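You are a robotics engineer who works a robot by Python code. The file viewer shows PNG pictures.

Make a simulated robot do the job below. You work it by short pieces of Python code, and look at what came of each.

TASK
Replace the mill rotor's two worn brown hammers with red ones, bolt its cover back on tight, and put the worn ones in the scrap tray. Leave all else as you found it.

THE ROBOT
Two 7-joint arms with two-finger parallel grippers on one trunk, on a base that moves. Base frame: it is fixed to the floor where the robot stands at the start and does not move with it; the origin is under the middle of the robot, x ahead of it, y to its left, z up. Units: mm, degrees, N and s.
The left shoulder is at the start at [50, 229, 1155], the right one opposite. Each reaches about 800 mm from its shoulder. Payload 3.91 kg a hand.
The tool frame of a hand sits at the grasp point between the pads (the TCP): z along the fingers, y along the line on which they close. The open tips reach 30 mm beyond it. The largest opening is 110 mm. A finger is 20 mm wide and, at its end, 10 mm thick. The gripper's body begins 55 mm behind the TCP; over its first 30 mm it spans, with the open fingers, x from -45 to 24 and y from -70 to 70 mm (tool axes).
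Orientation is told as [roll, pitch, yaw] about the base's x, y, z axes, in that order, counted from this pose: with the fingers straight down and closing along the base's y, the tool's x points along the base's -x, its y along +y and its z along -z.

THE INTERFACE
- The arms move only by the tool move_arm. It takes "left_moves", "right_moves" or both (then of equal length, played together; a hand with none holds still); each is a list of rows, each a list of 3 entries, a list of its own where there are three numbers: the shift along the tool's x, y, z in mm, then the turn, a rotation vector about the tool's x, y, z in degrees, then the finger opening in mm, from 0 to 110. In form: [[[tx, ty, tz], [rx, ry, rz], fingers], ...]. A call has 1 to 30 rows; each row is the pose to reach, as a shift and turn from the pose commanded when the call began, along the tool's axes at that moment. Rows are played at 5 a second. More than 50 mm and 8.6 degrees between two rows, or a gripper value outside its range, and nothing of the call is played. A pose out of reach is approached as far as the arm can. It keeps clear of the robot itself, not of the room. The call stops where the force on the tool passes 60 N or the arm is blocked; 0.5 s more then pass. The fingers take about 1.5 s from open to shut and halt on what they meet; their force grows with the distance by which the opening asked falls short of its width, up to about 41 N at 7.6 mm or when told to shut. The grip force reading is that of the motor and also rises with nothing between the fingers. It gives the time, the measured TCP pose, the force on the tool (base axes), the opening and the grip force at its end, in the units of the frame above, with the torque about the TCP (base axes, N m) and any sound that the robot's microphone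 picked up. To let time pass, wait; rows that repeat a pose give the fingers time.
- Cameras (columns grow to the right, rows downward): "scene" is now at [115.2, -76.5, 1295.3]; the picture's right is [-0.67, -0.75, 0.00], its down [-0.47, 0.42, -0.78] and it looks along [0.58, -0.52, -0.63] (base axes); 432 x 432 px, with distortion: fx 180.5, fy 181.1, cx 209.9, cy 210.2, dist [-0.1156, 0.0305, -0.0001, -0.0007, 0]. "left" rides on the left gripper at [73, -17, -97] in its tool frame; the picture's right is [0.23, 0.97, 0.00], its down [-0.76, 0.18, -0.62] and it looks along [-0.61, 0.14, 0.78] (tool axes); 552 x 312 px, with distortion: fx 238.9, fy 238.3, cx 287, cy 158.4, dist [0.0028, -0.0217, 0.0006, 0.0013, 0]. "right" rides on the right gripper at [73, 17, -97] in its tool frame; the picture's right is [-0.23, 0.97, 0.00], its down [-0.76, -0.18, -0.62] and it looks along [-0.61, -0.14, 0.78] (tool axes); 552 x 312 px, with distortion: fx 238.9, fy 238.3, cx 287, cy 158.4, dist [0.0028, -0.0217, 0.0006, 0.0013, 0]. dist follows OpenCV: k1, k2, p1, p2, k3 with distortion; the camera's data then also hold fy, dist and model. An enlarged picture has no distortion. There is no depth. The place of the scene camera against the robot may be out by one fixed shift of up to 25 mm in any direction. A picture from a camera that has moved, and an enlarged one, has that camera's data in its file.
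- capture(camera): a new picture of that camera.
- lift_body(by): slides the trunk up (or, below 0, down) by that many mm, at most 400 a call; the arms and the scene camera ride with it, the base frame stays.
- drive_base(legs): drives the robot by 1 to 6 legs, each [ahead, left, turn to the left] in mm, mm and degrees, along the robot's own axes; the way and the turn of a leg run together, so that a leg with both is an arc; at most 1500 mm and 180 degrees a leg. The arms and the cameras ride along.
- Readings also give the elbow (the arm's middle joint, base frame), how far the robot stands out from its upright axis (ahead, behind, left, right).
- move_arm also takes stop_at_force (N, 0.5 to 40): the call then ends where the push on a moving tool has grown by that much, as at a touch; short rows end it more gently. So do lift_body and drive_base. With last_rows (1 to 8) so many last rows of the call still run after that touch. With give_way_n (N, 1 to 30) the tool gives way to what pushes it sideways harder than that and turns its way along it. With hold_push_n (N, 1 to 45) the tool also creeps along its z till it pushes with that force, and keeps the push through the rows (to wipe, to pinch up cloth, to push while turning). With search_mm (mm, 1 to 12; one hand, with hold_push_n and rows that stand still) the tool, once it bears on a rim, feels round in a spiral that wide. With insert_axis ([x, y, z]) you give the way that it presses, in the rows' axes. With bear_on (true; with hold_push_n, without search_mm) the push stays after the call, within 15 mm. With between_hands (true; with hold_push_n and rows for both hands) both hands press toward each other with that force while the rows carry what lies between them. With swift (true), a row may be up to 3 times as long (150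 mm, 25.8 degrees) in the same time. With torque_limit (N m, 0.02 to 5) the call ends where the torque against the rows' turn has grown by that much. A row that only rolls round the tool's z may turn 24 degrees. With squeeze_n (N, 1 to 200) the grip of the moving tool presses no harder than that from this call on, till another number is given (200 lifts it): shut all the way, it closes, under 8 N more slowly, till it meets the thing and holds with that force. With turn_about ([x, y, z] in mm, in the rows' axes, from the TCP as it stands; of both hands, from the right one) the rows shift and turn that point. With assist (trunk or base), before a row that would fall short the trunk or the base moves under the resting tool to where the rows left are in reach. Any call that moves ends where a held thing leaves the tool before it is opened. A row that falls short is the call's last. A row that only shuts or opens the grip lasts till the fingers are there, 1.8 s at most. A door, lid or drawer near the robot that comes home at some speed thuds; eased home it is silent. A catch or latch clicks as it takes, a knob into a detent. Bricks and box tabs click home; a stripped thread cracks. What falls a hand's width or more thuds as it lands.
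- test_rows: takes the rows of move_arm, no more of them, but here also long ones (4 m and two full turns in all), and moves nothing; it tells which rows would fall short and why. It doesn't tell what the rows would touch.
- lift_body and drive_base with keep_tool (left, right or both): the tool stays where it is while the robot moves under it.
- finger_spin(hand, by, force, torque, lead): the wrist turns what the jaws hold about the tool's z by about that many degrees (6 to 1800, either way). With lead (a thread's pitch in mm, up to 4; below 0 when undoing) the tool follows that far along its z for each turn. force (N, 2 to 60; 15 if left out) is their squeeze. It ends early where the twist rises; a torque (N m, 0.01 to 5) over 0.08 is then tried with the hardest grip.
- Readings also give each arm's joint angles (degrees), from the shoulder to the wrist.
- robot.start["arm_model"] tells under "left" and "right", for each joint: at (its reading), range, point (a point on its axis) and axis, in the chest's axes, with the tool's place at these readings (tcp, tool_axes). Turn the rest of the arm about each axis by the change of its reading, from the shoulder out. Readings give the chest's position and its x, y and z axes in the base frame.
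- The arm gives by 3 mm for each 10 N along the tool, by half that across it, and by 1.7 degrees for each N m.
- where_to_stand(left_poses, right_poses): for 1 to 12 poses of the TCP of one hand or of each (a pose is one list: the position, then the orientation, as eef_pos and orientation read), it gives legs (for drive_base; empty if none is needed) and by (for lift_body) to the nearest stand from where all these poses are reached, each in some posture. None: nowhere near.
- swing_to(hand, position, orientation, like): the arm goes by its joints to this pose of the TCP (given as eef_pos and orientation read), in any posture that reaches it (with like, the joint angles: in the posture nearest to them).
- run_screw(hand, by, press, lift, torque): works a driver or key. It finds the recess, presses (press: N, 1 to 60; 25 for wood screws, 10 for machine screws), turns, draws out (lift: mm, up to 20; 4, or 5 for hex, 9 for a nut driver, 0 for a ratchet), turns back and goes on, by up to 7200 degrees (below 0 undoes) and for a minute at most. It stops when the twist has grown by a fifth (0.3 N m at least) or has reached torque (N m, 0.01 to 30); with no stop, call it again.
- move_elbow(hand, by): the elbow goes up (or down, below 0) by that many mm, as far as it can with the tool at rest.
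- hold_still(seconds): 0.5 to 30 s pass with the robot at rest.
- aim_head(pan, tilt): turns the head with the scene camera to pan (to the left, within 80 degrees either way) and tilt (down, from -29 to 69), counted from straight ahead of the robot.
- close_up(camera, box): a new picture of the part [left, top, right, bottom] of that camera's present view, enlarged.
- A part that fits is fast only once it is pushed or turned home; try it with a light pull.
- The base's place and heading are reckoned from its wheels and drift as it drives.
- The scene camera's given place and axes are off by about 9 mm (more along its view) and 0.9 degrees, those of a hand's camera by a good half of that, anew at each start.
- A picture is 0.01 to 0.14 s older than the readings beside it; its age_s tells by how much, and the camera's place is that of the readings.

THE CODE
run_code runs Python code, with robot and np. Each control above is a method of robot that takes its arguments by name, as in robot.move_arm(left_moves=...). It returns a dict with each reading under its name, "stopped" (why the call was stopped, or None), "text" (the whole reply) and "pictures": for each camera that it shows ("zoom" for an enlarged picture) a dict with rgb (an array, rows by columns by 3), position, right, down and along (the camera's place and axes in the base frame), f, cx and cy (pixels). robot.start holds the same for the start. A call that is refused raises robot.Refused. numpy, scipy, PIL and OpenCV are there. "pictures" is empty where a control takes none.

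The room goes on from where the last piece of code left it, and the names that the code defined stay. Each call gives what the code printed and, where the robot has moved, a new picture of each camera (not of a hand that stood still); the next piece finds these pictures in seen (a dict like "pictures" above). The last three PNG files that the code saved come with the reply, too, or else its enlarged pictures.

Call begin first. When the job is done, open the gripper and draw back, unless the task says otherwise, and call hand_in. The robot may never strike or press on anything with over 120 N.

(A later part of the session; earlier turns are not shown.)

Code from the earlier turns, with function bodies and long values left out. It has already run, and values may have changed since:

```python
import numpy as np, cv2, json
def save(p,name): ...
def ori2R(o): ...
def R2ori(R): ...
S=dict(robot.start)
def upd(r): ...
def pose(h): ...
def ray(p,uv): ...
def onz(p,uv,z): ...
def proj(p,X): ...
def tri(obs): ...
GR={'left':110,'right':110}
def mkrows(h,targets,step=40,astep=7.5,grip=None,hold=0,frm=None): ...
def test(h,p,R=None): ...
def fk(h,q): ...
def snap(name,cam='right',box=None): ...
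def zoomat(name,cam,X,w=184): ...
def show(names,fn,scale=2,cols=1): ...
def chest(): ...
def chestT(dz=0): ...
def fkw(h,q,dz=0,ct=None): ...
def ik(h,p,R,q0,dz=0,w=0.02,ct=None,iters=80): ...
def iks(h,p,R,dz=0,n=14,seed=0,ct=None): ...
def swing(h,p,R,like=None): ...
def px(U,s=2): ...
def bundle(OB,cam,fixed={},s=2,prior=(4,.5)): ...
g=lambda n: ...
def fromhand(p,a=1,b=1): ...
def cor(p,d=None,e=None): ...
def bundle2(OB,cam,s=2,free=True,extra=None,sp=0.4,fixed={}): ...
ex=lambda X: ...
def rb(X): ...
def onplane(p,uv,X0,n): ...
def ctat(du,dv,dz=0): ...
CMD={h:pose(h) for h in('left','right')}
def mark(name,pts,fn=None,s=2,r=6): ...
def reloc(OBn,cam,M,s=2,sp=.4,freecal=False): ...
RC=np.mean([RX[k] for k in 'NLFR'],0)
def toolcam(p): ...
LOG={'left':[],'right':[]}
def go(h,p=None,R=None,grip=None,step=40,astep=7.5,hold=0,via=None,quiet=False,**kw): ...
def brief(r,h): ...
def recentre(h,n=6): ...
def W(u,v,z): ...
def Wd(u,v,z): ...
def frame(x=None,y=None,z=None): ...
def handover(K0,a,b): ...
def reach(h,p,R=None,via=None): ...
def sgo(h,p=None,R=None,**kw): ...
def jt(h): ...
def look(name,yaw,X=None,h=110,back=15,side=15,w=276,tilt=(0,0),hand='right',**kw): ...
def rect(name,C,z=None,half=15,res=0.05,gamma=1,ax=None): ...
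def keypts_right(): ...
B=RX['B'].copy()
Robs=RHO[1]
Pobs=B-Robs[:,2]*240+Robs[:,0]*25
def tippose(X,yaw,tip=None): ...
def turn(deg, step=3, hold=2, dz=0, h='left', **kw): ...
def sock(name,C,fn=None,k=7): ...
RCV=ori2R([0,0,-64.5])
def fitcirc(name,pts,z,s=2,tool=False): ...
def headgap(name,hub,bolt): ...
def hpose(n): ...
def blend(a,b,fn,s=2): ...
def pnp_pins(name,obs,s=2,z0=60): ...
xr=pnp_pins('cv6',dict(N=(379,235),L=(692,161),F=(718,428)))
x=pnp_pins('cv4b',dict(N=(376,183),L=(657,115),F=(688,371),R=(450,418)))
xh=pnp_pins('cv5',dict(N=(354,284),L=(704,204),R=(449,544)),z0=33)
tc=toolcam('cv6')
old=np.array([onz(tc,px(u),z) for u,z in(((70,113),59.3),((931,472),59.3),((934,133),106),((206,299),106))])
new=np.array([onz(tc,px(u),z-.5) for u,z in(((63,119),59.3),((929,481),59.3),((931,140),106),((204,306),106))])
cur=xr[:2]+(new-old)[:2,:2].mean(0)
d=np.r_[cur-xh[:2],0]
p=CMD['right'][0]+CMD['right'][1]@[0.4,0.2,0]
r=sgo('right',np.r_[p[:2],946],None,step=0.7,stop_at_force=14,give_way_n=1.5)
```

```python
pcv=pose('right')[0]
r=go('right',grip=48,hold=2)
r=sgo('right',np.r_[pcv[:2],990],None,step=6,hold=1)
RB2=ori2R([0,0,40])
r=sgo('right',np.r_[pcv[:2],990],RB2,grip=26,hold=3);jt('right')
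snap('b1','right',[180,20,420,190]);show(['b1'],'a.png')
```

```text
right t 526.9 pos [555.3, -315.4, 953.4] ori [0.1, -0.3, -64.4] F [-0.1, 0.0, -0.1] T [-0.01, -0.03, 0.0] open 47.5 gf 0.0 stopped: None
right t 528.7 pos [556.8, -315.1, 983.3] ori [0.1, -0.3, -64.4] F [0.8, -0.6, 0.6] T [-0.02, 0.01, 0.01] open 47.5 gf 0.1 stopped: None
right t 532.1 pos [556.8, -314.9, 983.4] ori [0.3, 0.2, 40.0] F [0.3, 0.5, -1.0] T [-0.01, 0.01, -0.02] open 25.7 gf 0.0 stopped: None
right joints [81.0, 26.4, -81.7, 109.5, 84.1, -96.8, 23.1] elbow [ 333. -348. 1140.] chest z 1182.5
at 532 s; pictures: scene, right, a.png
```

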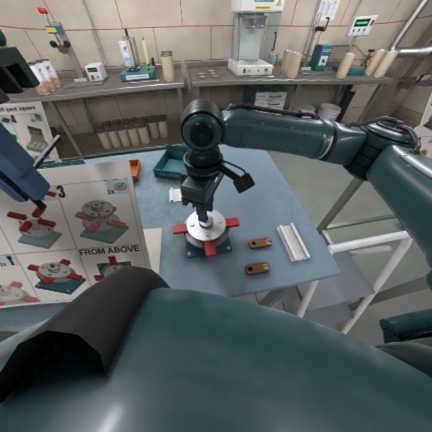

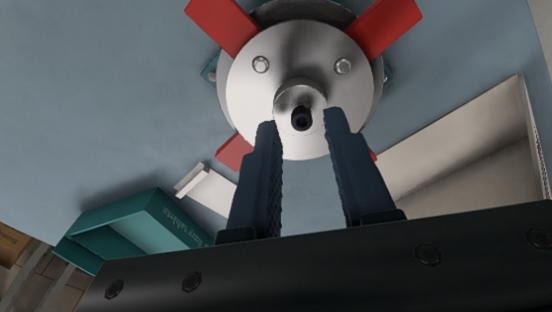

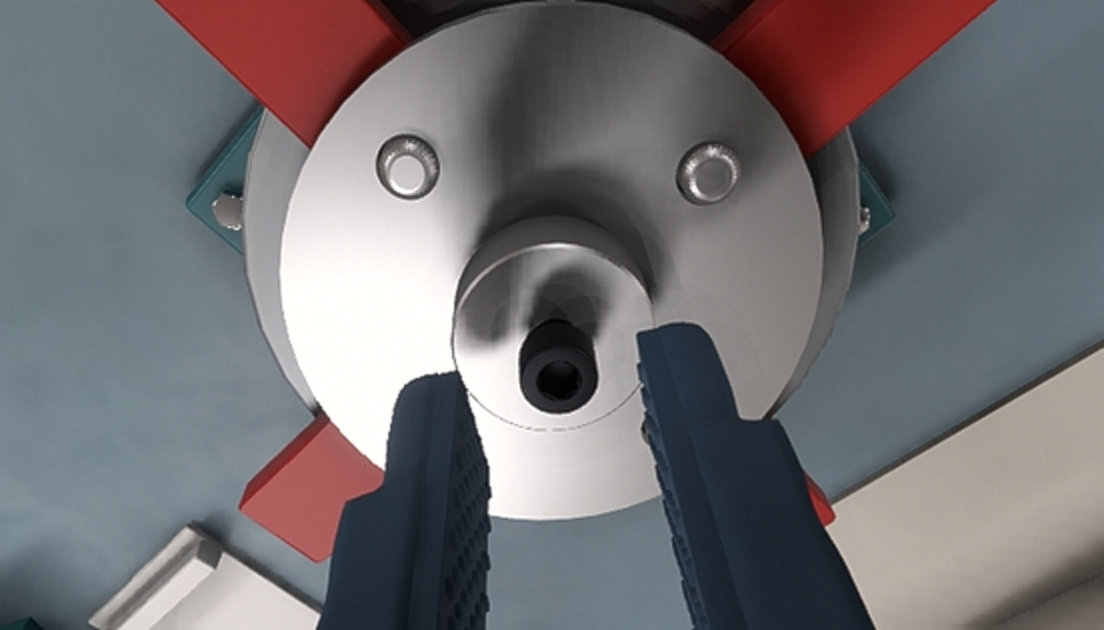

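```python
recentre('right',2)
x=pnp_pins('b1',dict(R=(407,171),N=(711,178)))
print(headgap('b1',[(553,244),(453,335),(654,335),(550,431)],(559,379)))
p=CMD['right'][0]+CMD['right'][1]@x[:3];print(p);assert np.linalg.norm(p-RC)<4
r=sgo('right',np.r_[p[:2],p[2]+49.5],RB2,step=2,stop_at_force=3,hold=1)
r=go('right',grip=0,hold=2,squeeze_n=15);assert 11<r['right_opening']<13.5
snap('b2','right',[230,70,370,170]);show(['b2'],'a.png')
r=sgo('right',CMD['right'][0]-[0,0,0.8],None,hold=2)
r=upd(robot.finger_spin(hand='right',by=720,force=15,lead=1.25));brief(r,'right');CMD['right']=pose('right');LOG['right']=[];GR['right']=r['right_opening'];jt('right')
snap('b3','right',[230,70,370,170]);show(['b3'],'b.png')
zoomat('b4','scene',B,72);show(['b4'],'c.png')
```

```text
offset right [ 1.5   0.4  -6.65  0.01  0.15 -0.  ] from 2 sd [0.   0.1  0.05 0.1  0.19 0.  ]
pnp [ 0.66  0.15 60.2  -0.15] rms 1.4210854715202004e-14 -> world [ 555.83 -315.1   923.2 ]
(np.float64(18.06985951056136), np.float64(12.574192022636339))
[ 556.04 -315.3   923.15]
right t 533.8 pos [555.9, -315.1, 971.4] ori [0.3, 0.3, 39.9] F [0.3, -0.1, 1.1] T [-0.03, 0.02, -0.03] open 25.7 gf 0.1 stopped: None
right t 535.6 pos [555.7, -314.8, 971.6] ori [-0.1, 0.2, 39.6] F [-1.0, 0.1, 0.3] T [0.03, 0.05, -0.09] open 11.5 gf 17.3 stopped: None
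right t 536.3 pos [555.7, -314.8, 971.6] ori [-0.1, 0.2, 39.6] F [0.2, -0.2, 0.4] T [0.0, 0.02, -0.07] open 11.5 gf 17.5 stopped: None
right t 579.9 pos [556.5, -315.6, 970.2] ori [0.1, 0.3, 39.2] F [-0.1, -0.8, -0.6] T [0.0, -0.03, 0.0] open 19.9 gf 0.0 stopped: None
   > fingers rolled: 720.0
   > strokes: 6
right joints [67.5, 23.7, -69.5, 109.4, 73.9, -106.9, 21.4] elbow [ 322. -337. 1081.] chest z 1183.6
at 580 s; pictures: scene, right, a.png, b.png, c.png
```

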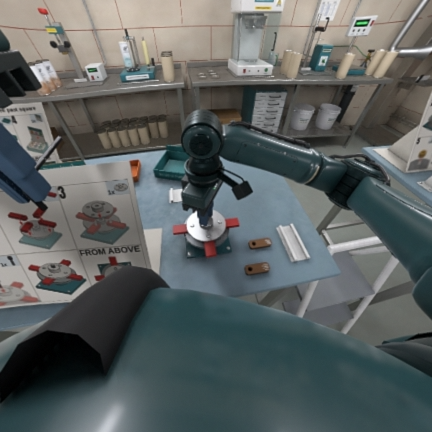

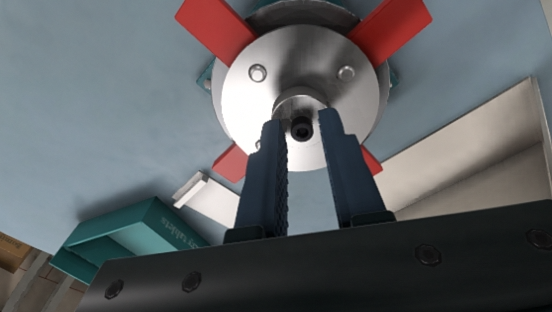

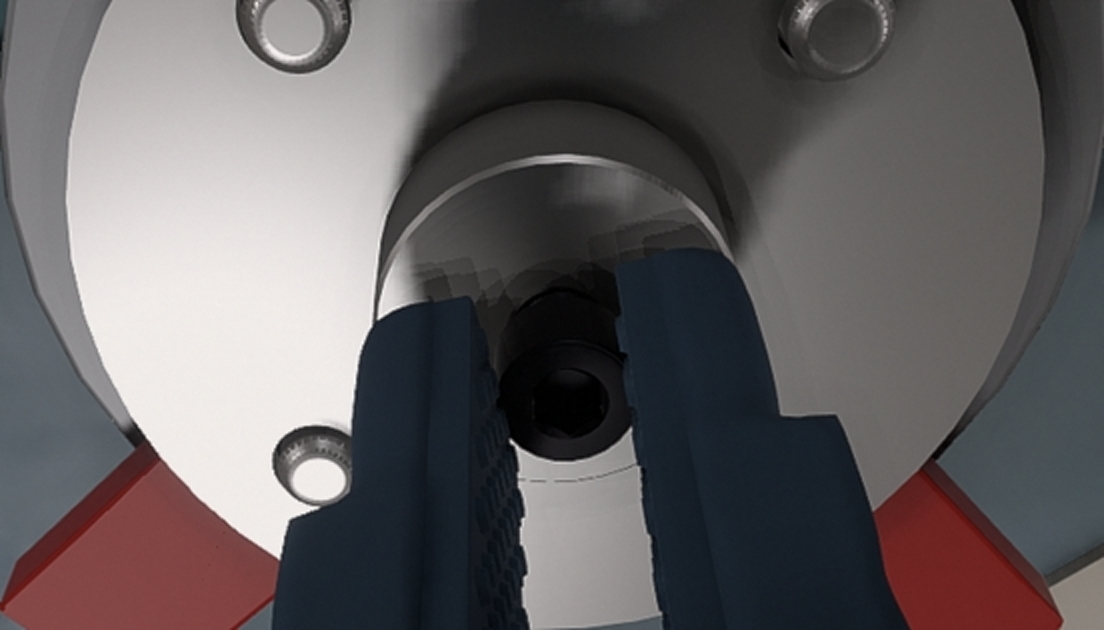

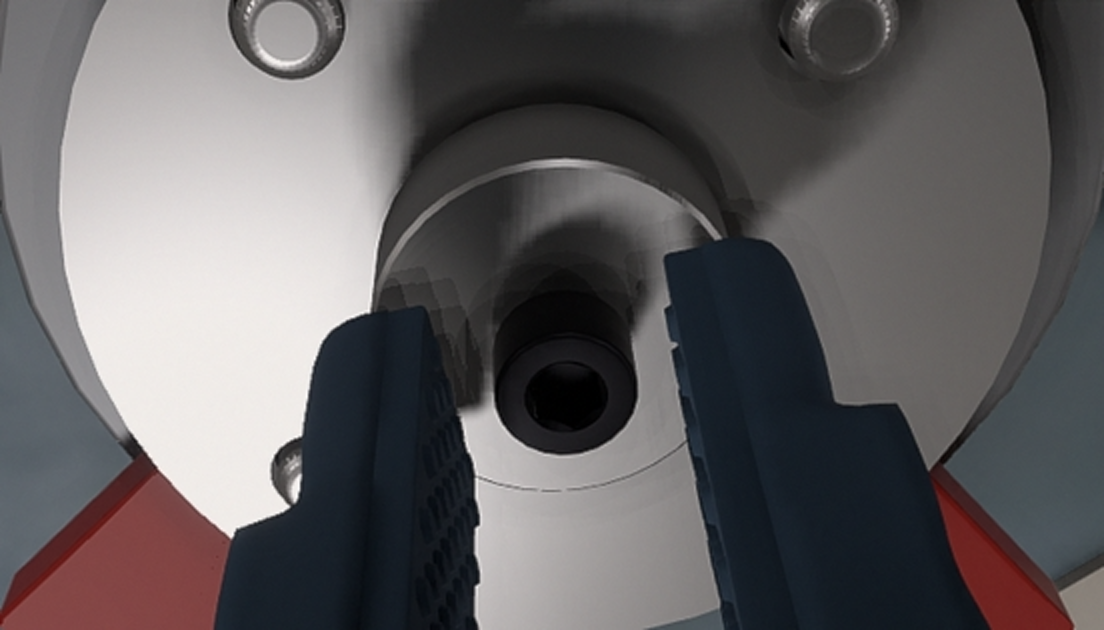

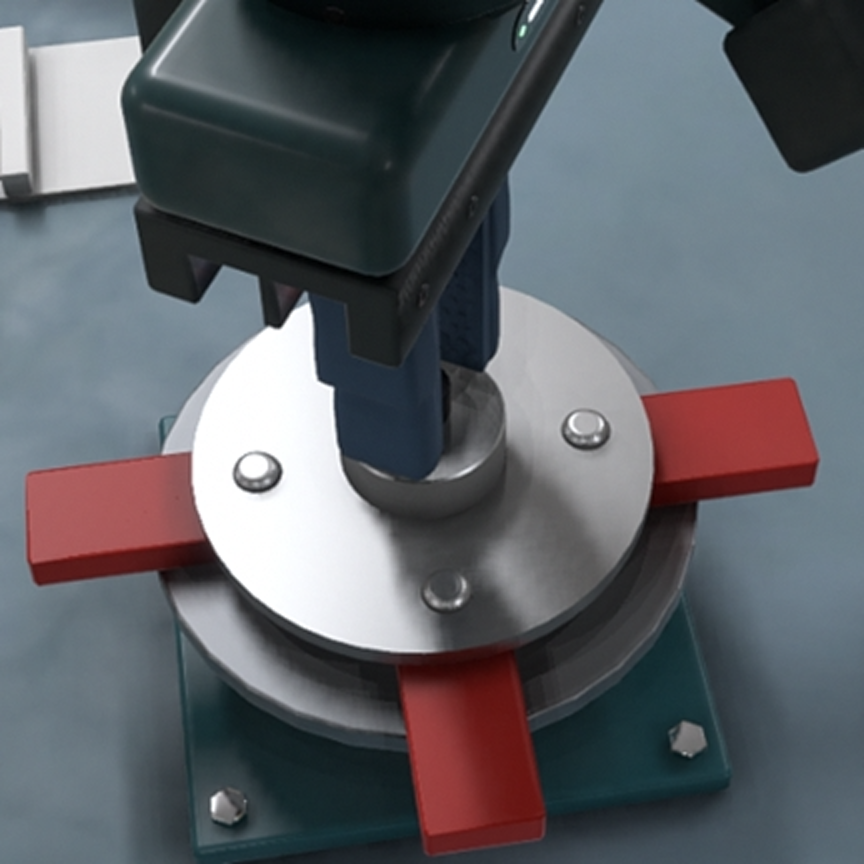

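```python
print('before',headgap('b2',[(560,158),(376,310),(545,482),(440,197),(680,196)],(567,402)))
print('after',headgap('b3',[(558,162),(373,310),(552,491),(436,203),(680,200),(640,470)],(566,397)))
r=upd(robot.move_elbow(hand='right',by=90));brief(r,'right');jt('right');CMD['right']=pose('right')
r=sgo('right',CMD['right'][0]-[0,0,1.0],None,hold=1)
r=upd(robot.finger_spin(hand='right',by=1100,force=15,lead=1.25));brief(r,'right');CMD['right']=pose('right');LOG['right']=[];GR['right']=r['right_opening'];jt('right')
snap('b3','right',[230,70,370,170]);show(['b3'],'a.png')
zoomat('b4','scene',B,72);show(['b4'],'b.png')
```

```text
before (np.float64(17.895673270856417), np.float64(12.859374818774882))
after (np.float64(18.09883999109873), np.float64(10.8236531188453))
right t 581.1 pos [556.6, -315.8, 970.0] ori [0.1, 0.4, 39.1] F [0.3, -0.3, -0.3] T [0.0, -0.02, 0.04] open 19.9 gf 0.0 stopped: None
right joints [85.5, 26.8, -89.3, 109.5, 86.0, -90.3, 24.4] elbow [ 333. -352. 1164.] chest z 1183.0
right t 581.6 pos [556.3, -314.8, 968.9] ori [0.1, 0.3, 39.2] F [-0.1, 0.1, -0.3] T [-0.02, 0.0, -0.02] open 19.9 gf 0.1 stopped: None
right t 645.4 pos [556.2, -314.6, 968.4] ori [0.1, 1.0, 56.3] F [-0.3, -0.7, 0.0] T [0.0, 0.03, -0.02] open 20.3 gf 0.1 stopped: it turns too hard, or the strokes slip, at about 0.21 N m
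   > fingers rolled: 749.0
   > strokes: 9
   > stopped: it turns too hard, or the strokes slip, at about 0.21 N m
right joints [69.1, 23.8, -71.4, 109.0, 75.0, -106.1, 4.8] elbow [ 325. -337. 1086.] chest z 1183.0
at 645 s; pictures: scene, right, a.png, b.png
```

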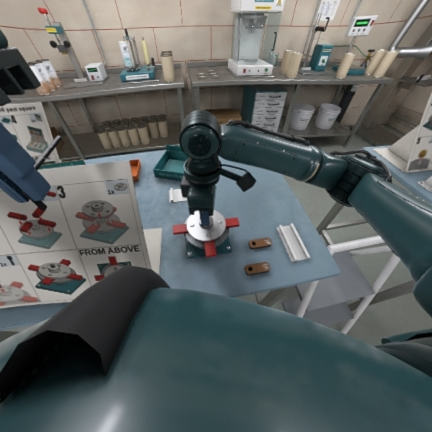

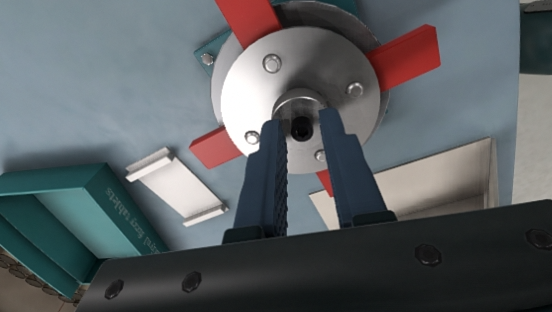

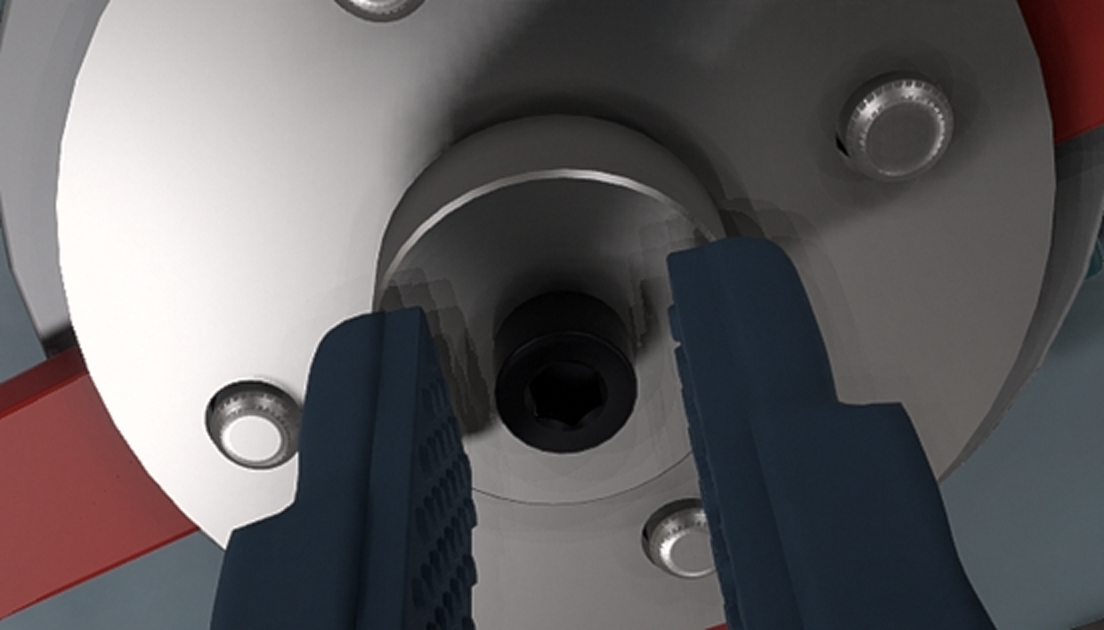

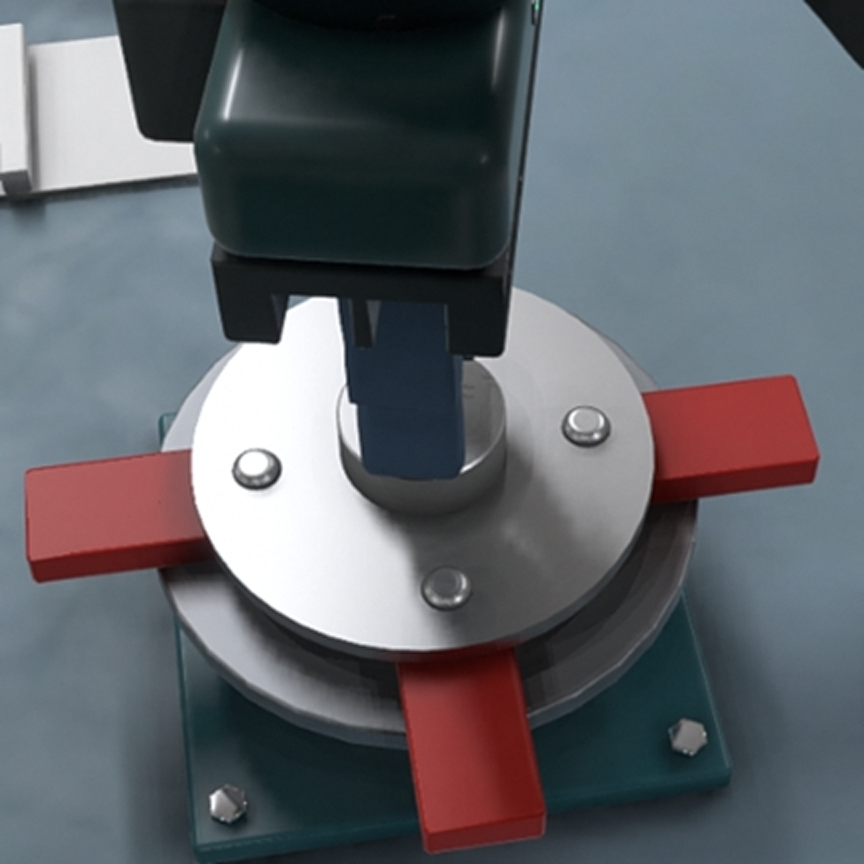

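```python
print('gap',headgap('b3',[(558,174),(373,320),(552,504),(436,214),(680,212),(640,485)],(566,394)))
r=sgo('right',CMD['right'][0]+[0,0,50],ori2R([0,0,56]),step=8)
r=sgo('right',W(420,-260,1100),ori2R([0,0,-19]),hold=1);jt('right')
try: r=swing('right',W(420,-260,1100),ori2R([0,0,-60]),like=[110,56,-95,107,-75,98,-88])
except robot.Refused as e: print(e)
jt('right');assert S['right_joint angles'][4]<0 and S['right_joint angles'][0]>60
r=sgo('right',W(420,-260,1080),ori2R([0,0,-199]),grip=110)
r=sgo('right',Pobs,Robs,hold=1);jt('right')
r=sgo('left',W(300,-20,1200),ori2R([0,0,-19]))
r=sgo('left',W(340,-70,1130),ori2R([0,0,60]))
p,R=tippose(B+[0,0,45],136)
r=sgo('left',p+R[:,0]*-22,R,step=25,hold=2);jt('left');recentre('left',3)
zoomat('s3','left',B,92);sock('s3',B,'a.png')
zoomat('t4','right',B,92);show(['t4'],'b.png')
```

```text
gap (np.float64(18.023760968412642), np.float64(8.071406354052442))
right t 647.3 pos [555.3, -315.2, 1018.6] ori [0.1, -0.1, 56.2] F [0.7, 0.5, 0.4] T [0.01, 0.03, 0.02] open 20.3 gf 0.0 stopped: None
right t 649.9 pos [517.5, -516.4, 1099.8] ori [0.0, 0.4, -18.9] F [0.8, 0.3, -0.3] T [-0.02, -0.01, -0.01] open 20.3 gf 0.0 stopped: None
right joints [89.0, 55.8, -68.8, 108.6, 96.6, -109.6, 53.8] elbow [ 239. -478. 1192.] chest z 1184.1
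right t 655.6 pos [516.8, -513.8, 1098.1] ori [0.1, -0.2, -60.1] F [0.3, -1.3, -0.5] T [0.02, -0.01, -0.03] open 20.3 gf 0.1 stopped: None
[107.5, 57.8, -92.3, 109.4, -77.0, 98.5, -86.6] [259.8, -664.6, 1238.7]
right joints [107.5, 57.8, -92.3, 109.4, -77.0, 98.5, -86.6] elbow [ 225. -485. 1239.] chest z 1186.0
right t 659.8 pos [518.8, -514.5, 1081.8] ori [0.0, -0.1, 160.8] F [0.7, 0.0, -0.3] T [-0.01, 0.02, 0.01] open 110.1 gf 0.1 stopped: None
right t 661.8 pos [512.2, -519.9, 1063.1] ori [-60.3, -0.3, 161.3] F [-1.3, 0.9, -0.3] T [-0.02, 0.01, -0.03] open 110.1 gf 0.0 stopped: None
right joints [85.3, 77.6, -89.9, 100.3, -32.1, 68.5, 8.0] elbow [ 132. -530. 1181.] chest z 1186.9
left t 663.2 pos [479.5, -247.4, 1200.2] ori [0.0, -0.1, -18.9] F [0.5, -1.4, -0.1] T [0.02, 0.0, -0.01] open 5.1 gf 41.0 stopped: None
left t 665.8 pos [502.6, -308.4, 1130.8] ori [0.1, 0.1, 60.3] F [0.7, -0.2, -0.5] T [-0.03, -0.01, -0.02] open 5.1 gf 41.1 stopped: None
left t 668.4 pos [537.6, -295.1, 1032.4] ori [0.1, -0.1, 136.1] F [0.7, 0.1, 0.2] T [-0.01, 0.0, -0.01] open 5.1 gf 41.1 stopped: None
left joints [127.2, 0.2, -120.6, 100.5, -52.7, 59.5, 54.3] elbow [ 303.  210. 1362.] chest z 1185.4
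offset left [-0.47  0.69  0.44 -0.02  0.06  0.17] from 3 sd [1.26 0.37 0.26 0.02 0.11 0.09]
at 668 s; pictures: scene, right, left, a.png, b.png
```

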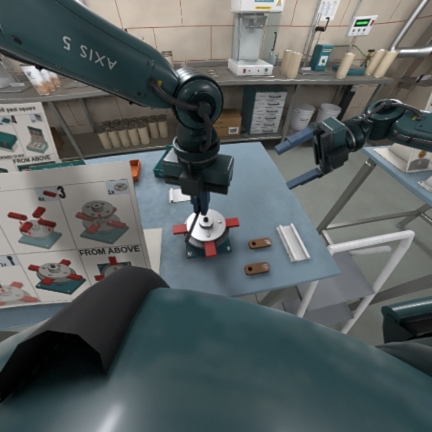

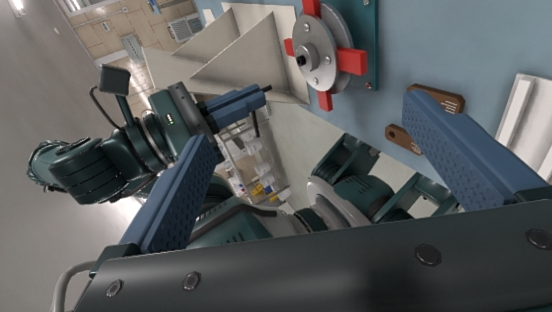

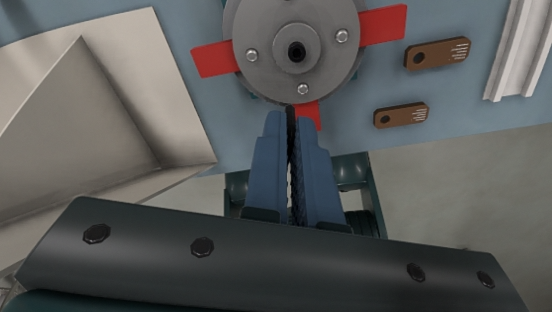

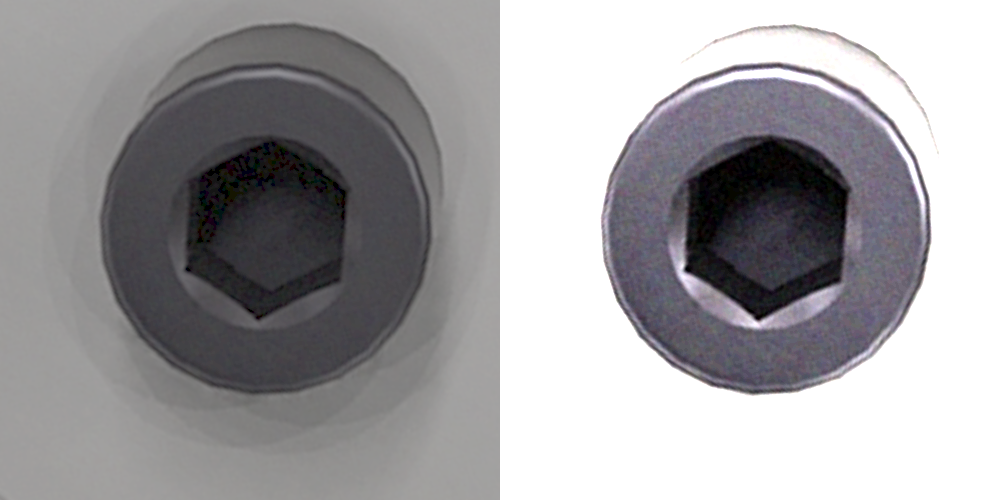

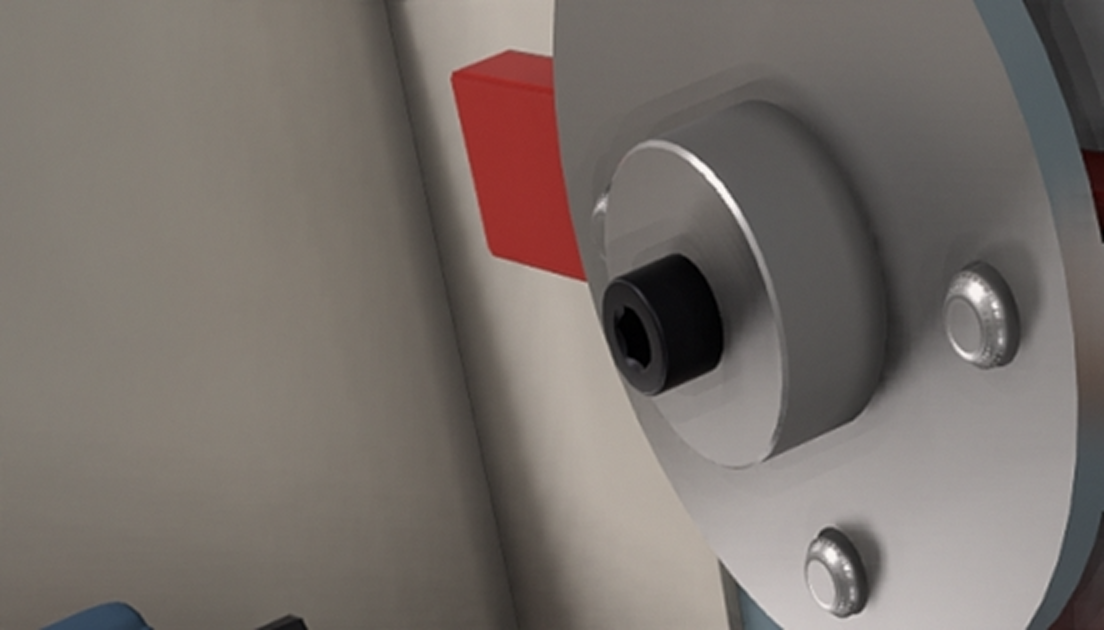

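```python
p,R=tippose(B+[0,0,20],115.8)
r=sgo('left',p,R,step=15,hold=1)
p,R=tippose(B+[0,0,6],115.8)
r=sgo('left',p,R,step=4,hold=3)
zoomat('t1','left',B,120);zoomat('t2','right',B+[0,0,10],100)
mark('t1',[B,B+[0,0,6]],'a.png');mark('t2',[B,B+[0,0,6]],'b.png');
```

```text
left t 669.6 pos [554.6, -309.1, 1006.4] ori [-0.1, 0.1, 115.7] F [0.5, 0.6, 0.5] T [-0.02, -0.03, -0.03] open 5.1 gf 42.0 stopped: None
left t 671.0 pos [555.1, -310.6, 991.1] ori [-0.1, 0.1, 115.7] F [-0.3, 0.0, -0.9] T [-0.04, -0.01, -0.02] open 5.1 gf 41.1 stopped: None
at 671 s; pictures: scene, left, a.png, b.png
```

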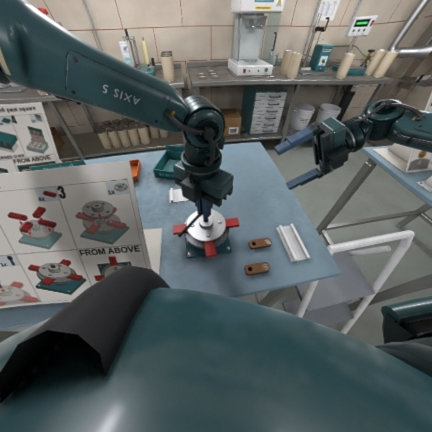

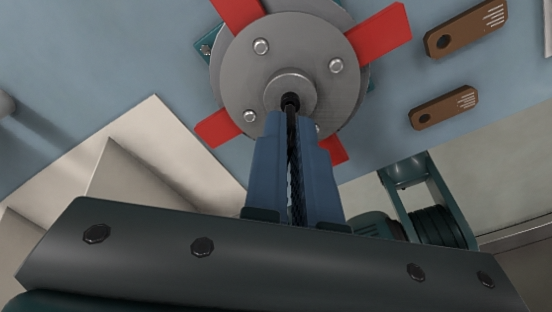

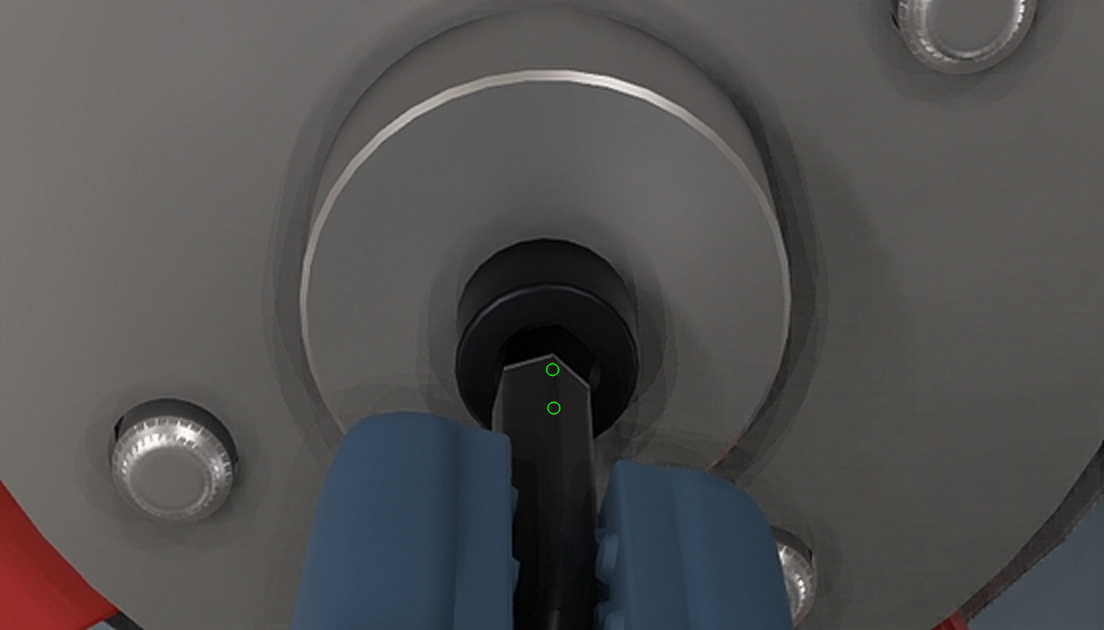

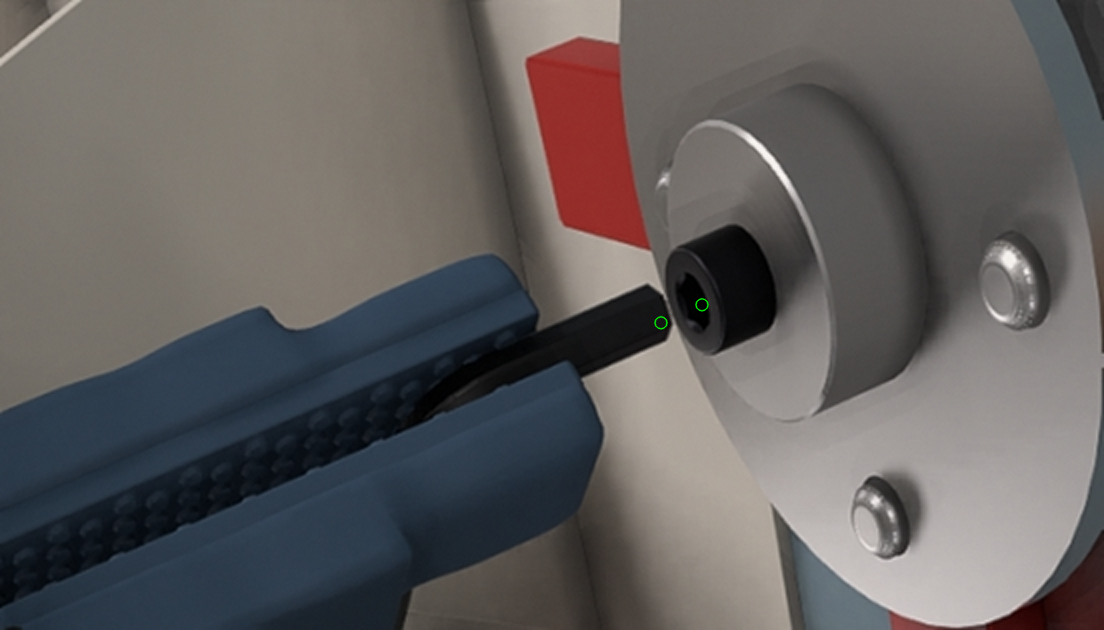

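```python
tc=toolcam('t1');vt=onz(tc,px([(553,355),(505,368),(589,387)]),46);print(vt)
c,rr,e=fitcirc('t1',[(547,286),(457,368),(638,372),(480,312),(612,310),(475,420),(615,425)],51.2,tool=True);print(c,rr,e)
tipc=np.array([vt[0,0]-3.46,vt[0,1]]);d=c-tipc;print(d);assert np.linalg.norm(d)<2.5
p=CMD['left'][0]+CMD['left'][1]@np.r_[d,0]
r=sgo('left',p-[0,0,2],None,step=2,hold=2)
r=sgo('left',p-[0,0,12],None,step=0.8,stop_at_force=5)
z1=r['left_eef_pos'][2]
r=go('left',hold=6,hold_push_n=8,search_mm=1.5)
zoomat('t3','left',B,100);zoomat('t4','right',B+[0,0,10],100)
show(['t3','t4'],'a.png',scale=1.2,cols=2)
```

```text
[[ 8.46  0.59 46.  ]
 [ 6.75 -2.43 46.  ]
 [ 6.66  3.63 46.  ]]
[4.7  1.18] 6.579830316780415 0.0848605687417816
[-0.3   0.59]
left t 671.9 pos [553.3, -310.6, 991.5] ori [-0.1, 0.1, 115.8] F [-0.3, 0.8, -1.0] T [0.0, 0.0, 0.01] open 5.1 gf 41.3 stopped: None
left t 675.3 pos [553.2, -309.7, 983.3] ori [-0.1, 0.1, 115.7] F [0.4, 0.3, -0.1] T [-0.01, -0.02, 0.02] open 5.1 gf 41.3 stopped: touch
left t 692.3 pos [553.2, -309.7, 983.3] ori [-0.2, 0.1, 116.7] F [-1.2, 1.1, 7.6] T [0.01, 0.03, -0.03] open 5.1 gf 40.8 stopped: None
   > the left tool went since the first touch: [0.1, -0.1, 0.0]
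at 692 s; pictures: scene, left, a.png
```

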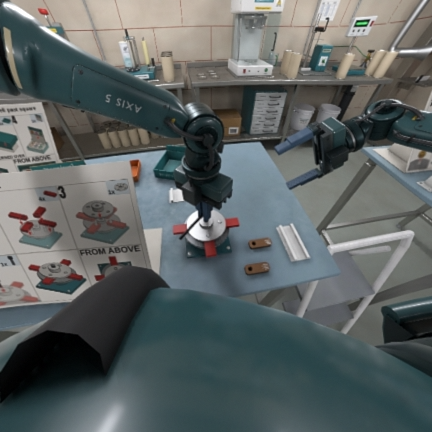

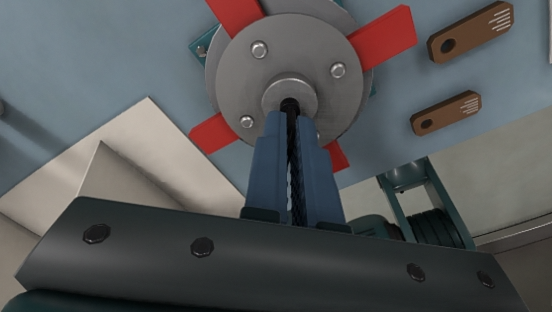

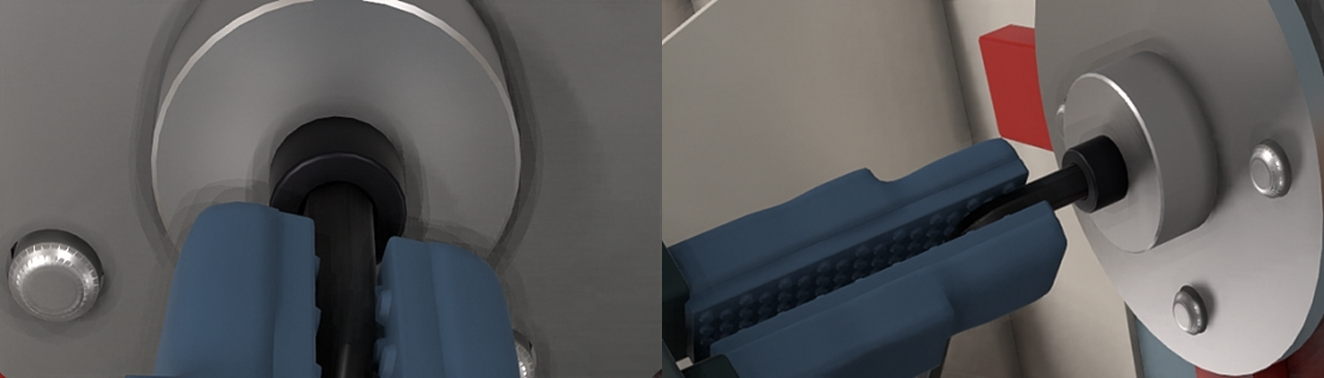

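```python
TL_=[]
for i in range(16):
    r=turn(-2,hold=3);TL_.append((r['left_orientation'][2],r['Tz']))
    if abs(r['Tz'])>0.6 or r['left_opening']>6.5 or r['stopped']: break
brief(r,'left')
zoomat('t3','left',B,140);zoomat('t4','right',B+[0,0,10],100)
show(['t3','t4'],'a.png',scale=1.2,cols=2)
```

```text
yaw [-0.2, 0.4, 113.6] z 983.2 F [-0.8  0.   6.2] T about tip [0.02 0.01 0.01] open 5.1 gf 40.8  []
yaw [0.2, 0.0, 111.6] z 982.5 F [-1.2  0.5  6.8] T about tip [0.04 0.03 0.04] open 5.1 gf 40.8  []
yaw [0.1, -0.2, 110.1] z 982.5 F [-1.4  1.4  5.9] T about tip [ 0.12 -0.06  0.11] open 5.1 gf 41.5  []
yaw [-0.4, -0.1, 108.5] z 982.4 F [-1.  -0.4  8.2] T about tip [ 0.14 -0.07  0.24] open 5.2 gf 41.1  []
yaw [-0.4, 0.0, 106.5] z 982.4 F [-0.9 -1.6  7.9] T about tip [ 0.21 -0.1   0.28] open 5.2 gf 41.0  []
yaw [-0.5, 0.0, 104.3] z 982.4 F [-0.9 -0.5  8.4] T about tip [ 0.18 -0.03  0.22] open 5.2 gf 41.0  []
yaw [-0.3, -0.1, 102.3] z 982.5 F [-1.  -1.   7.9] T about tip [ 0.18 -0.09  0.3 ] open 5.2 gf 40.9  []
yaw [-0.4, 0.0, 100.3] z 982.8 F [-1.3  0.8  6.3] T about tip [ 0.15 -0.09  0.26] open 5.2 gf 41.0  []
yaw [-0.5, -0.2, 98.2] z 982.7 F [-1.3 -0.6  6.2] T about tip [ 0.12 -0.11  0.34] open 5.2 gf 40.9  []
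yaw [-0.3, -0.1, 96.3] z 982.7 F [-3.2  0.5  8.8] T about tip [ 0.16 -0.21  0.31] open 5.2 gf 41.4  []
yaw [-0.3, -0.2, 94.4] z 982.7 F [-1.8  2.9  6.8] T about tip [-0.07 -0.12  0.32] open 5.2 gf 40.9  []
yaw [-0.5, -0.2, 92.6] z 981.8 F [-1.1  2.1  6.7] T about tip [-0.02 -0.1   0.32] open 5.2 gf 41.4  []
yaw [-0.2, -0.1, 90.4] z 981.9 F [-2.7  0.3  6.4] T about tip [ 0.04 -0.25  0.34] open 5.2 gf 41.5  []
yaw [-0.2, -0.1, 88.5] z 981.9 F [-2.8 -0.6  5.3] T about tip [ 0.13 -0.25  0.31] open 5.2 gf 41.2  []
yaw [-0.3, -0.1, 86.7] z 981.8 F [0.1 0.6 6.7] T about tip [ 0.   -0.07  0.41] open 5.2 gf 41.1  []
yaw [-0.5, -0.2, 84.6] z 982.8 F [-2.   2.8  7. ] T about tip [-0.01 -0.14  0.38] open 5.2 gf 41.0  []
left t 706.9 pos [556.4, -309.6, 982.8] ori [-0.5, -0.2, 84.6] F [-2.0, 2.8, 7.0] T [0.09, -0.04, 0.37] open 5.2 gf 41.0 stopped: None
at 707 s; pictures: scene, left, a.png
```

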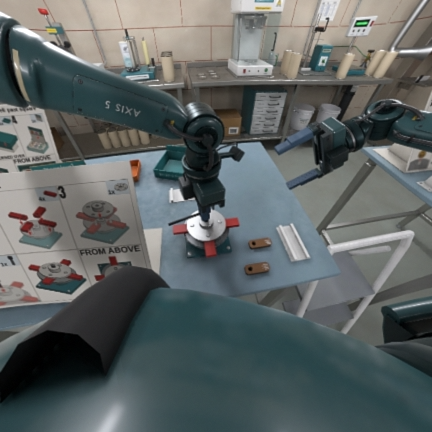

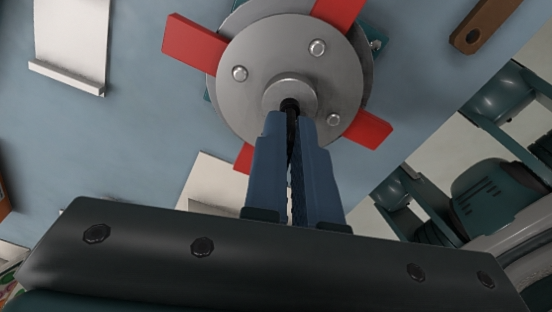

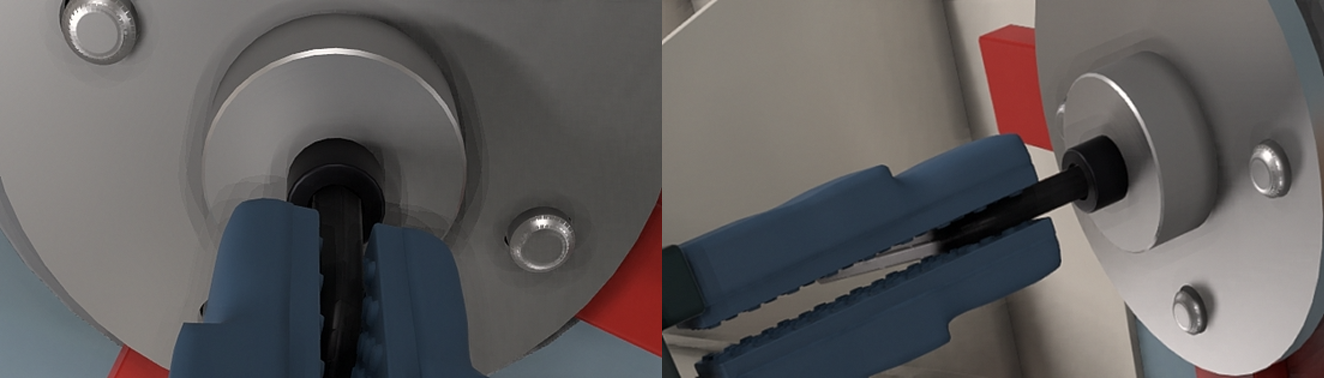

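```python
for i in range(20):
    r=turn(-3,hold=3);TL_.append((r['left_orientation'][2],r['Tz']))
    if abs(r['Tz'])>0.72 or r['left_opening']>6.8 or r['stopped']: break
    if len(TL_)>3 and r['Tz']<max(t for _,t in TL_)-0.15: break
brief(r,'left')
zoomat('t3','left',B,140);zoomat('t4','right',B+[0,0,10],100)
show(['t3','t4'],'a.png',scale=1.2,cols=2)
```

```text
yaw [-0.1, -0.1, 81.4] z 982.8 F [-3.4  0.3  4.9] T about tip [ 0.14 -0.35  0.44] open 5.4 gf 40.9  []
yaw [-0.3, -0.1, 78.7] z 982.8 F [-1.4  1.9  7.1] T about tip [-0.03 -0.2   0.4 ] open 5.4 gf 40.4  []
yaw [-0.1, -0.2, 75.4] z 983.1 F [-0.7  1.6  6.7] T about tip [-0.04 -0.23  0.42] open 5.4 gf 40.6  []
yaw [-0.4, -0.3, 73.0] z 983.0 F [-2.3  2.3  6.9] T about tip [-0.02 -0.23  0.42] open 5.4 gf 41.0  []
yaw [-0.1, -0.2, 69.6] z 983.0 F [-2.5  2.   7.1] T about tip [-0.06 -0.28  0.48] open 5.4 gf 41.0  []
yaw [-0.3, -0.4, 66.6] z 982.9 F [-3.   3.6  5.5] T about tip [-0.18 -0.32  0.54] open 5.4 gf 40.7  []
yaw [-0.3, -0.1, 63.9] z 982.9 F [-4.  -0.9  5.8] T about tip [ 0.19 -0.43  0.52] open 5.5 gf 41.0  []
yaw [-0.7, -0.2, 61.0] z 982.9 F [-3.4 -0.6  6.1] T about tip [ 0.13 -0.39  0.55] open 5.5 gf 41.1  []
yaw [-0.4, -0.2, 58.0] z 982.9 F [-1.8  3.4  9.1] T about tip [-0.2  -0.24  0.56] open 5.5 gf 41.3  []
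yaw [-0.4, -0.1, 54.9] z 983.5 F [-3.2 -0.3  6.3] T about tip [ 0.04 -0.44  0.57] open 5.5 gf 40.6  []
yaw [-0.6, -0.2, 51.8] z 983.5 F [-2.5  2.5  6.4] T about tip [-0.01 -0.4   0.58] open 5.5 gf 41.2  []
yaw [-0.3, -0.2, 49.2] z 983.5 F [-2.9  2.5  6.4] T about tip [-0.14 -0.41  0.63] open 5.7 gf 41.1  []
yaw [-0.4, -0.2, 46.0] z 983.5 F [-2.7  3.7  5.3] T about tip [-0.26 -0.25  0.62] open 5.7 gf 41.6  []
yaw [-0.4, -0.2, 43.0] z 982.6 F [-3.8  3.5  5.2] T about tip [-0.26 -0.38  0.67] open 5.7 gf 40.7  []
yaw [-0.3, -0.2, 40.2] z 982.6 F [-3.9  2.4  7.1] T about tip [-0.16 -0.51  0.65] open 5.8 gf 41.1  []
yaw [-0.4, -0.1, 36.9] z 982.6 F [-2.7  2.7  5.6] T about tip [-0.19 -0.31  0.66] open 5.9 gf 40.6  []
yaw [-0.2, 0.1, 34.2] z 982.6 F [-2.3  3.   5.2] T about tip [-0.31 -0.22  0.73] open 6.0 gf 41.1  []
left t 722.2 pos [559.9, -311.3, 982.6] ori [-0.2, 0.1, 34.2] F [-2.3, 3.0, 5.2] T [-0.18, -0.09, 0.71] open 6.0 gf 41.1 stopped: None
at 722 s; pictures: scene, left, a.png
```

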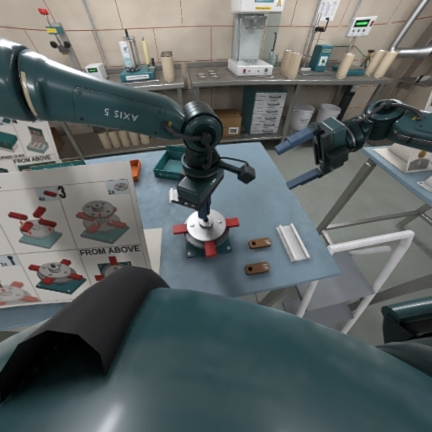

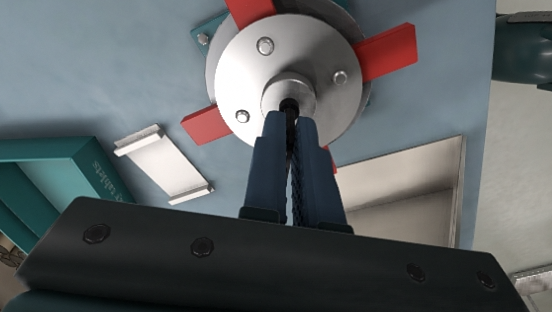

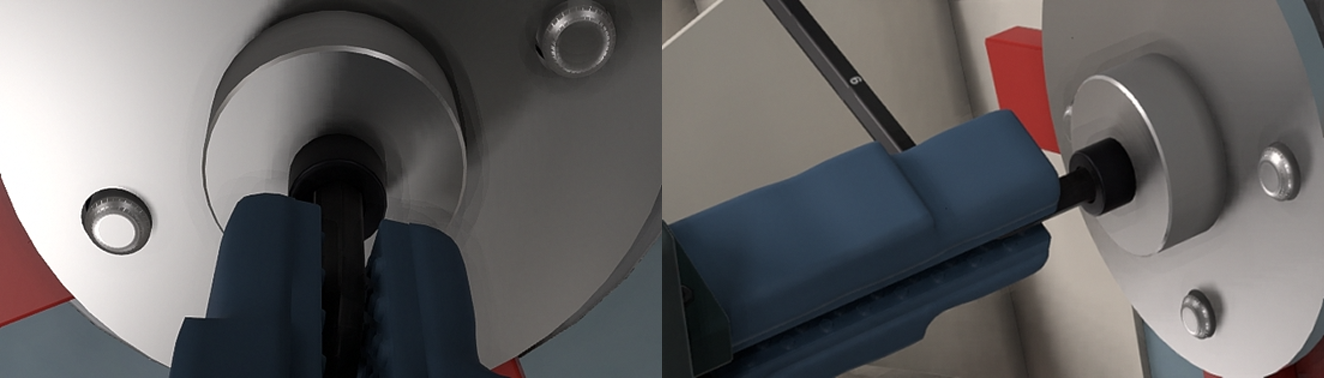

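```python
for i in range(18):
    r=turn(-3,hold=3);TL_.append((r['left_orientation'][2],r['Tz']))
    if abs(r['Tz'])>0.98 or r['left_opening']>7.6 or r['stopped']: break
    if r['Tz']<max(t for _,t in TL_)-0.12: break
brief(r,'left');jt('left')
zoomat('t3','left',B,140);zoomat('t4','right',B+[0,0,10],100)
show(['t3','t4'],'a.png',scale=1.2,cols=2)
```

```text
yaw [-0.3, -0.2, 31.0] z 982.6 F [-3.   2.6  6.6] T about tip [-0.27 -0.34  0.7 ] open 6.4 gf 41.2  []
yaw [-0.4, -0.1, 28.2] z 983.2 F [-5.4  4.7  6. ] T about tip [-0.44 -0.37  0.67] open 6.5 gf 40.7  []
yaw [-0.7, -0.2, 25.1] z 983.1 F [-3.5  2.6  6.3] T about tip [-0.21 -0.43  0.69] open 7.0 gf 40.8  []
yaw [-0.3, -0.2, 21.8] z 983.1 F [-6.   4.7  7.1] T about tip [-0.35 -0.52  0.71] open 8.0 gf 41.4  []
left t 725.8 pos [558.2, -312.6, 983.1] ori [-0.3, -0.2, 21.8] F [-6.0, 4.7, 7.1] T [-0.14, -0.21, 0.68] open 8.0 gf 41.4 stopped: None
left joints [108.2, 2.9, -111.7, 94.1, -72.5, 68.9, -54.6] elbow [ 346.  224. 1273.] chest z 1183.5
at 726 s; pictures: scene, left, a.png
```

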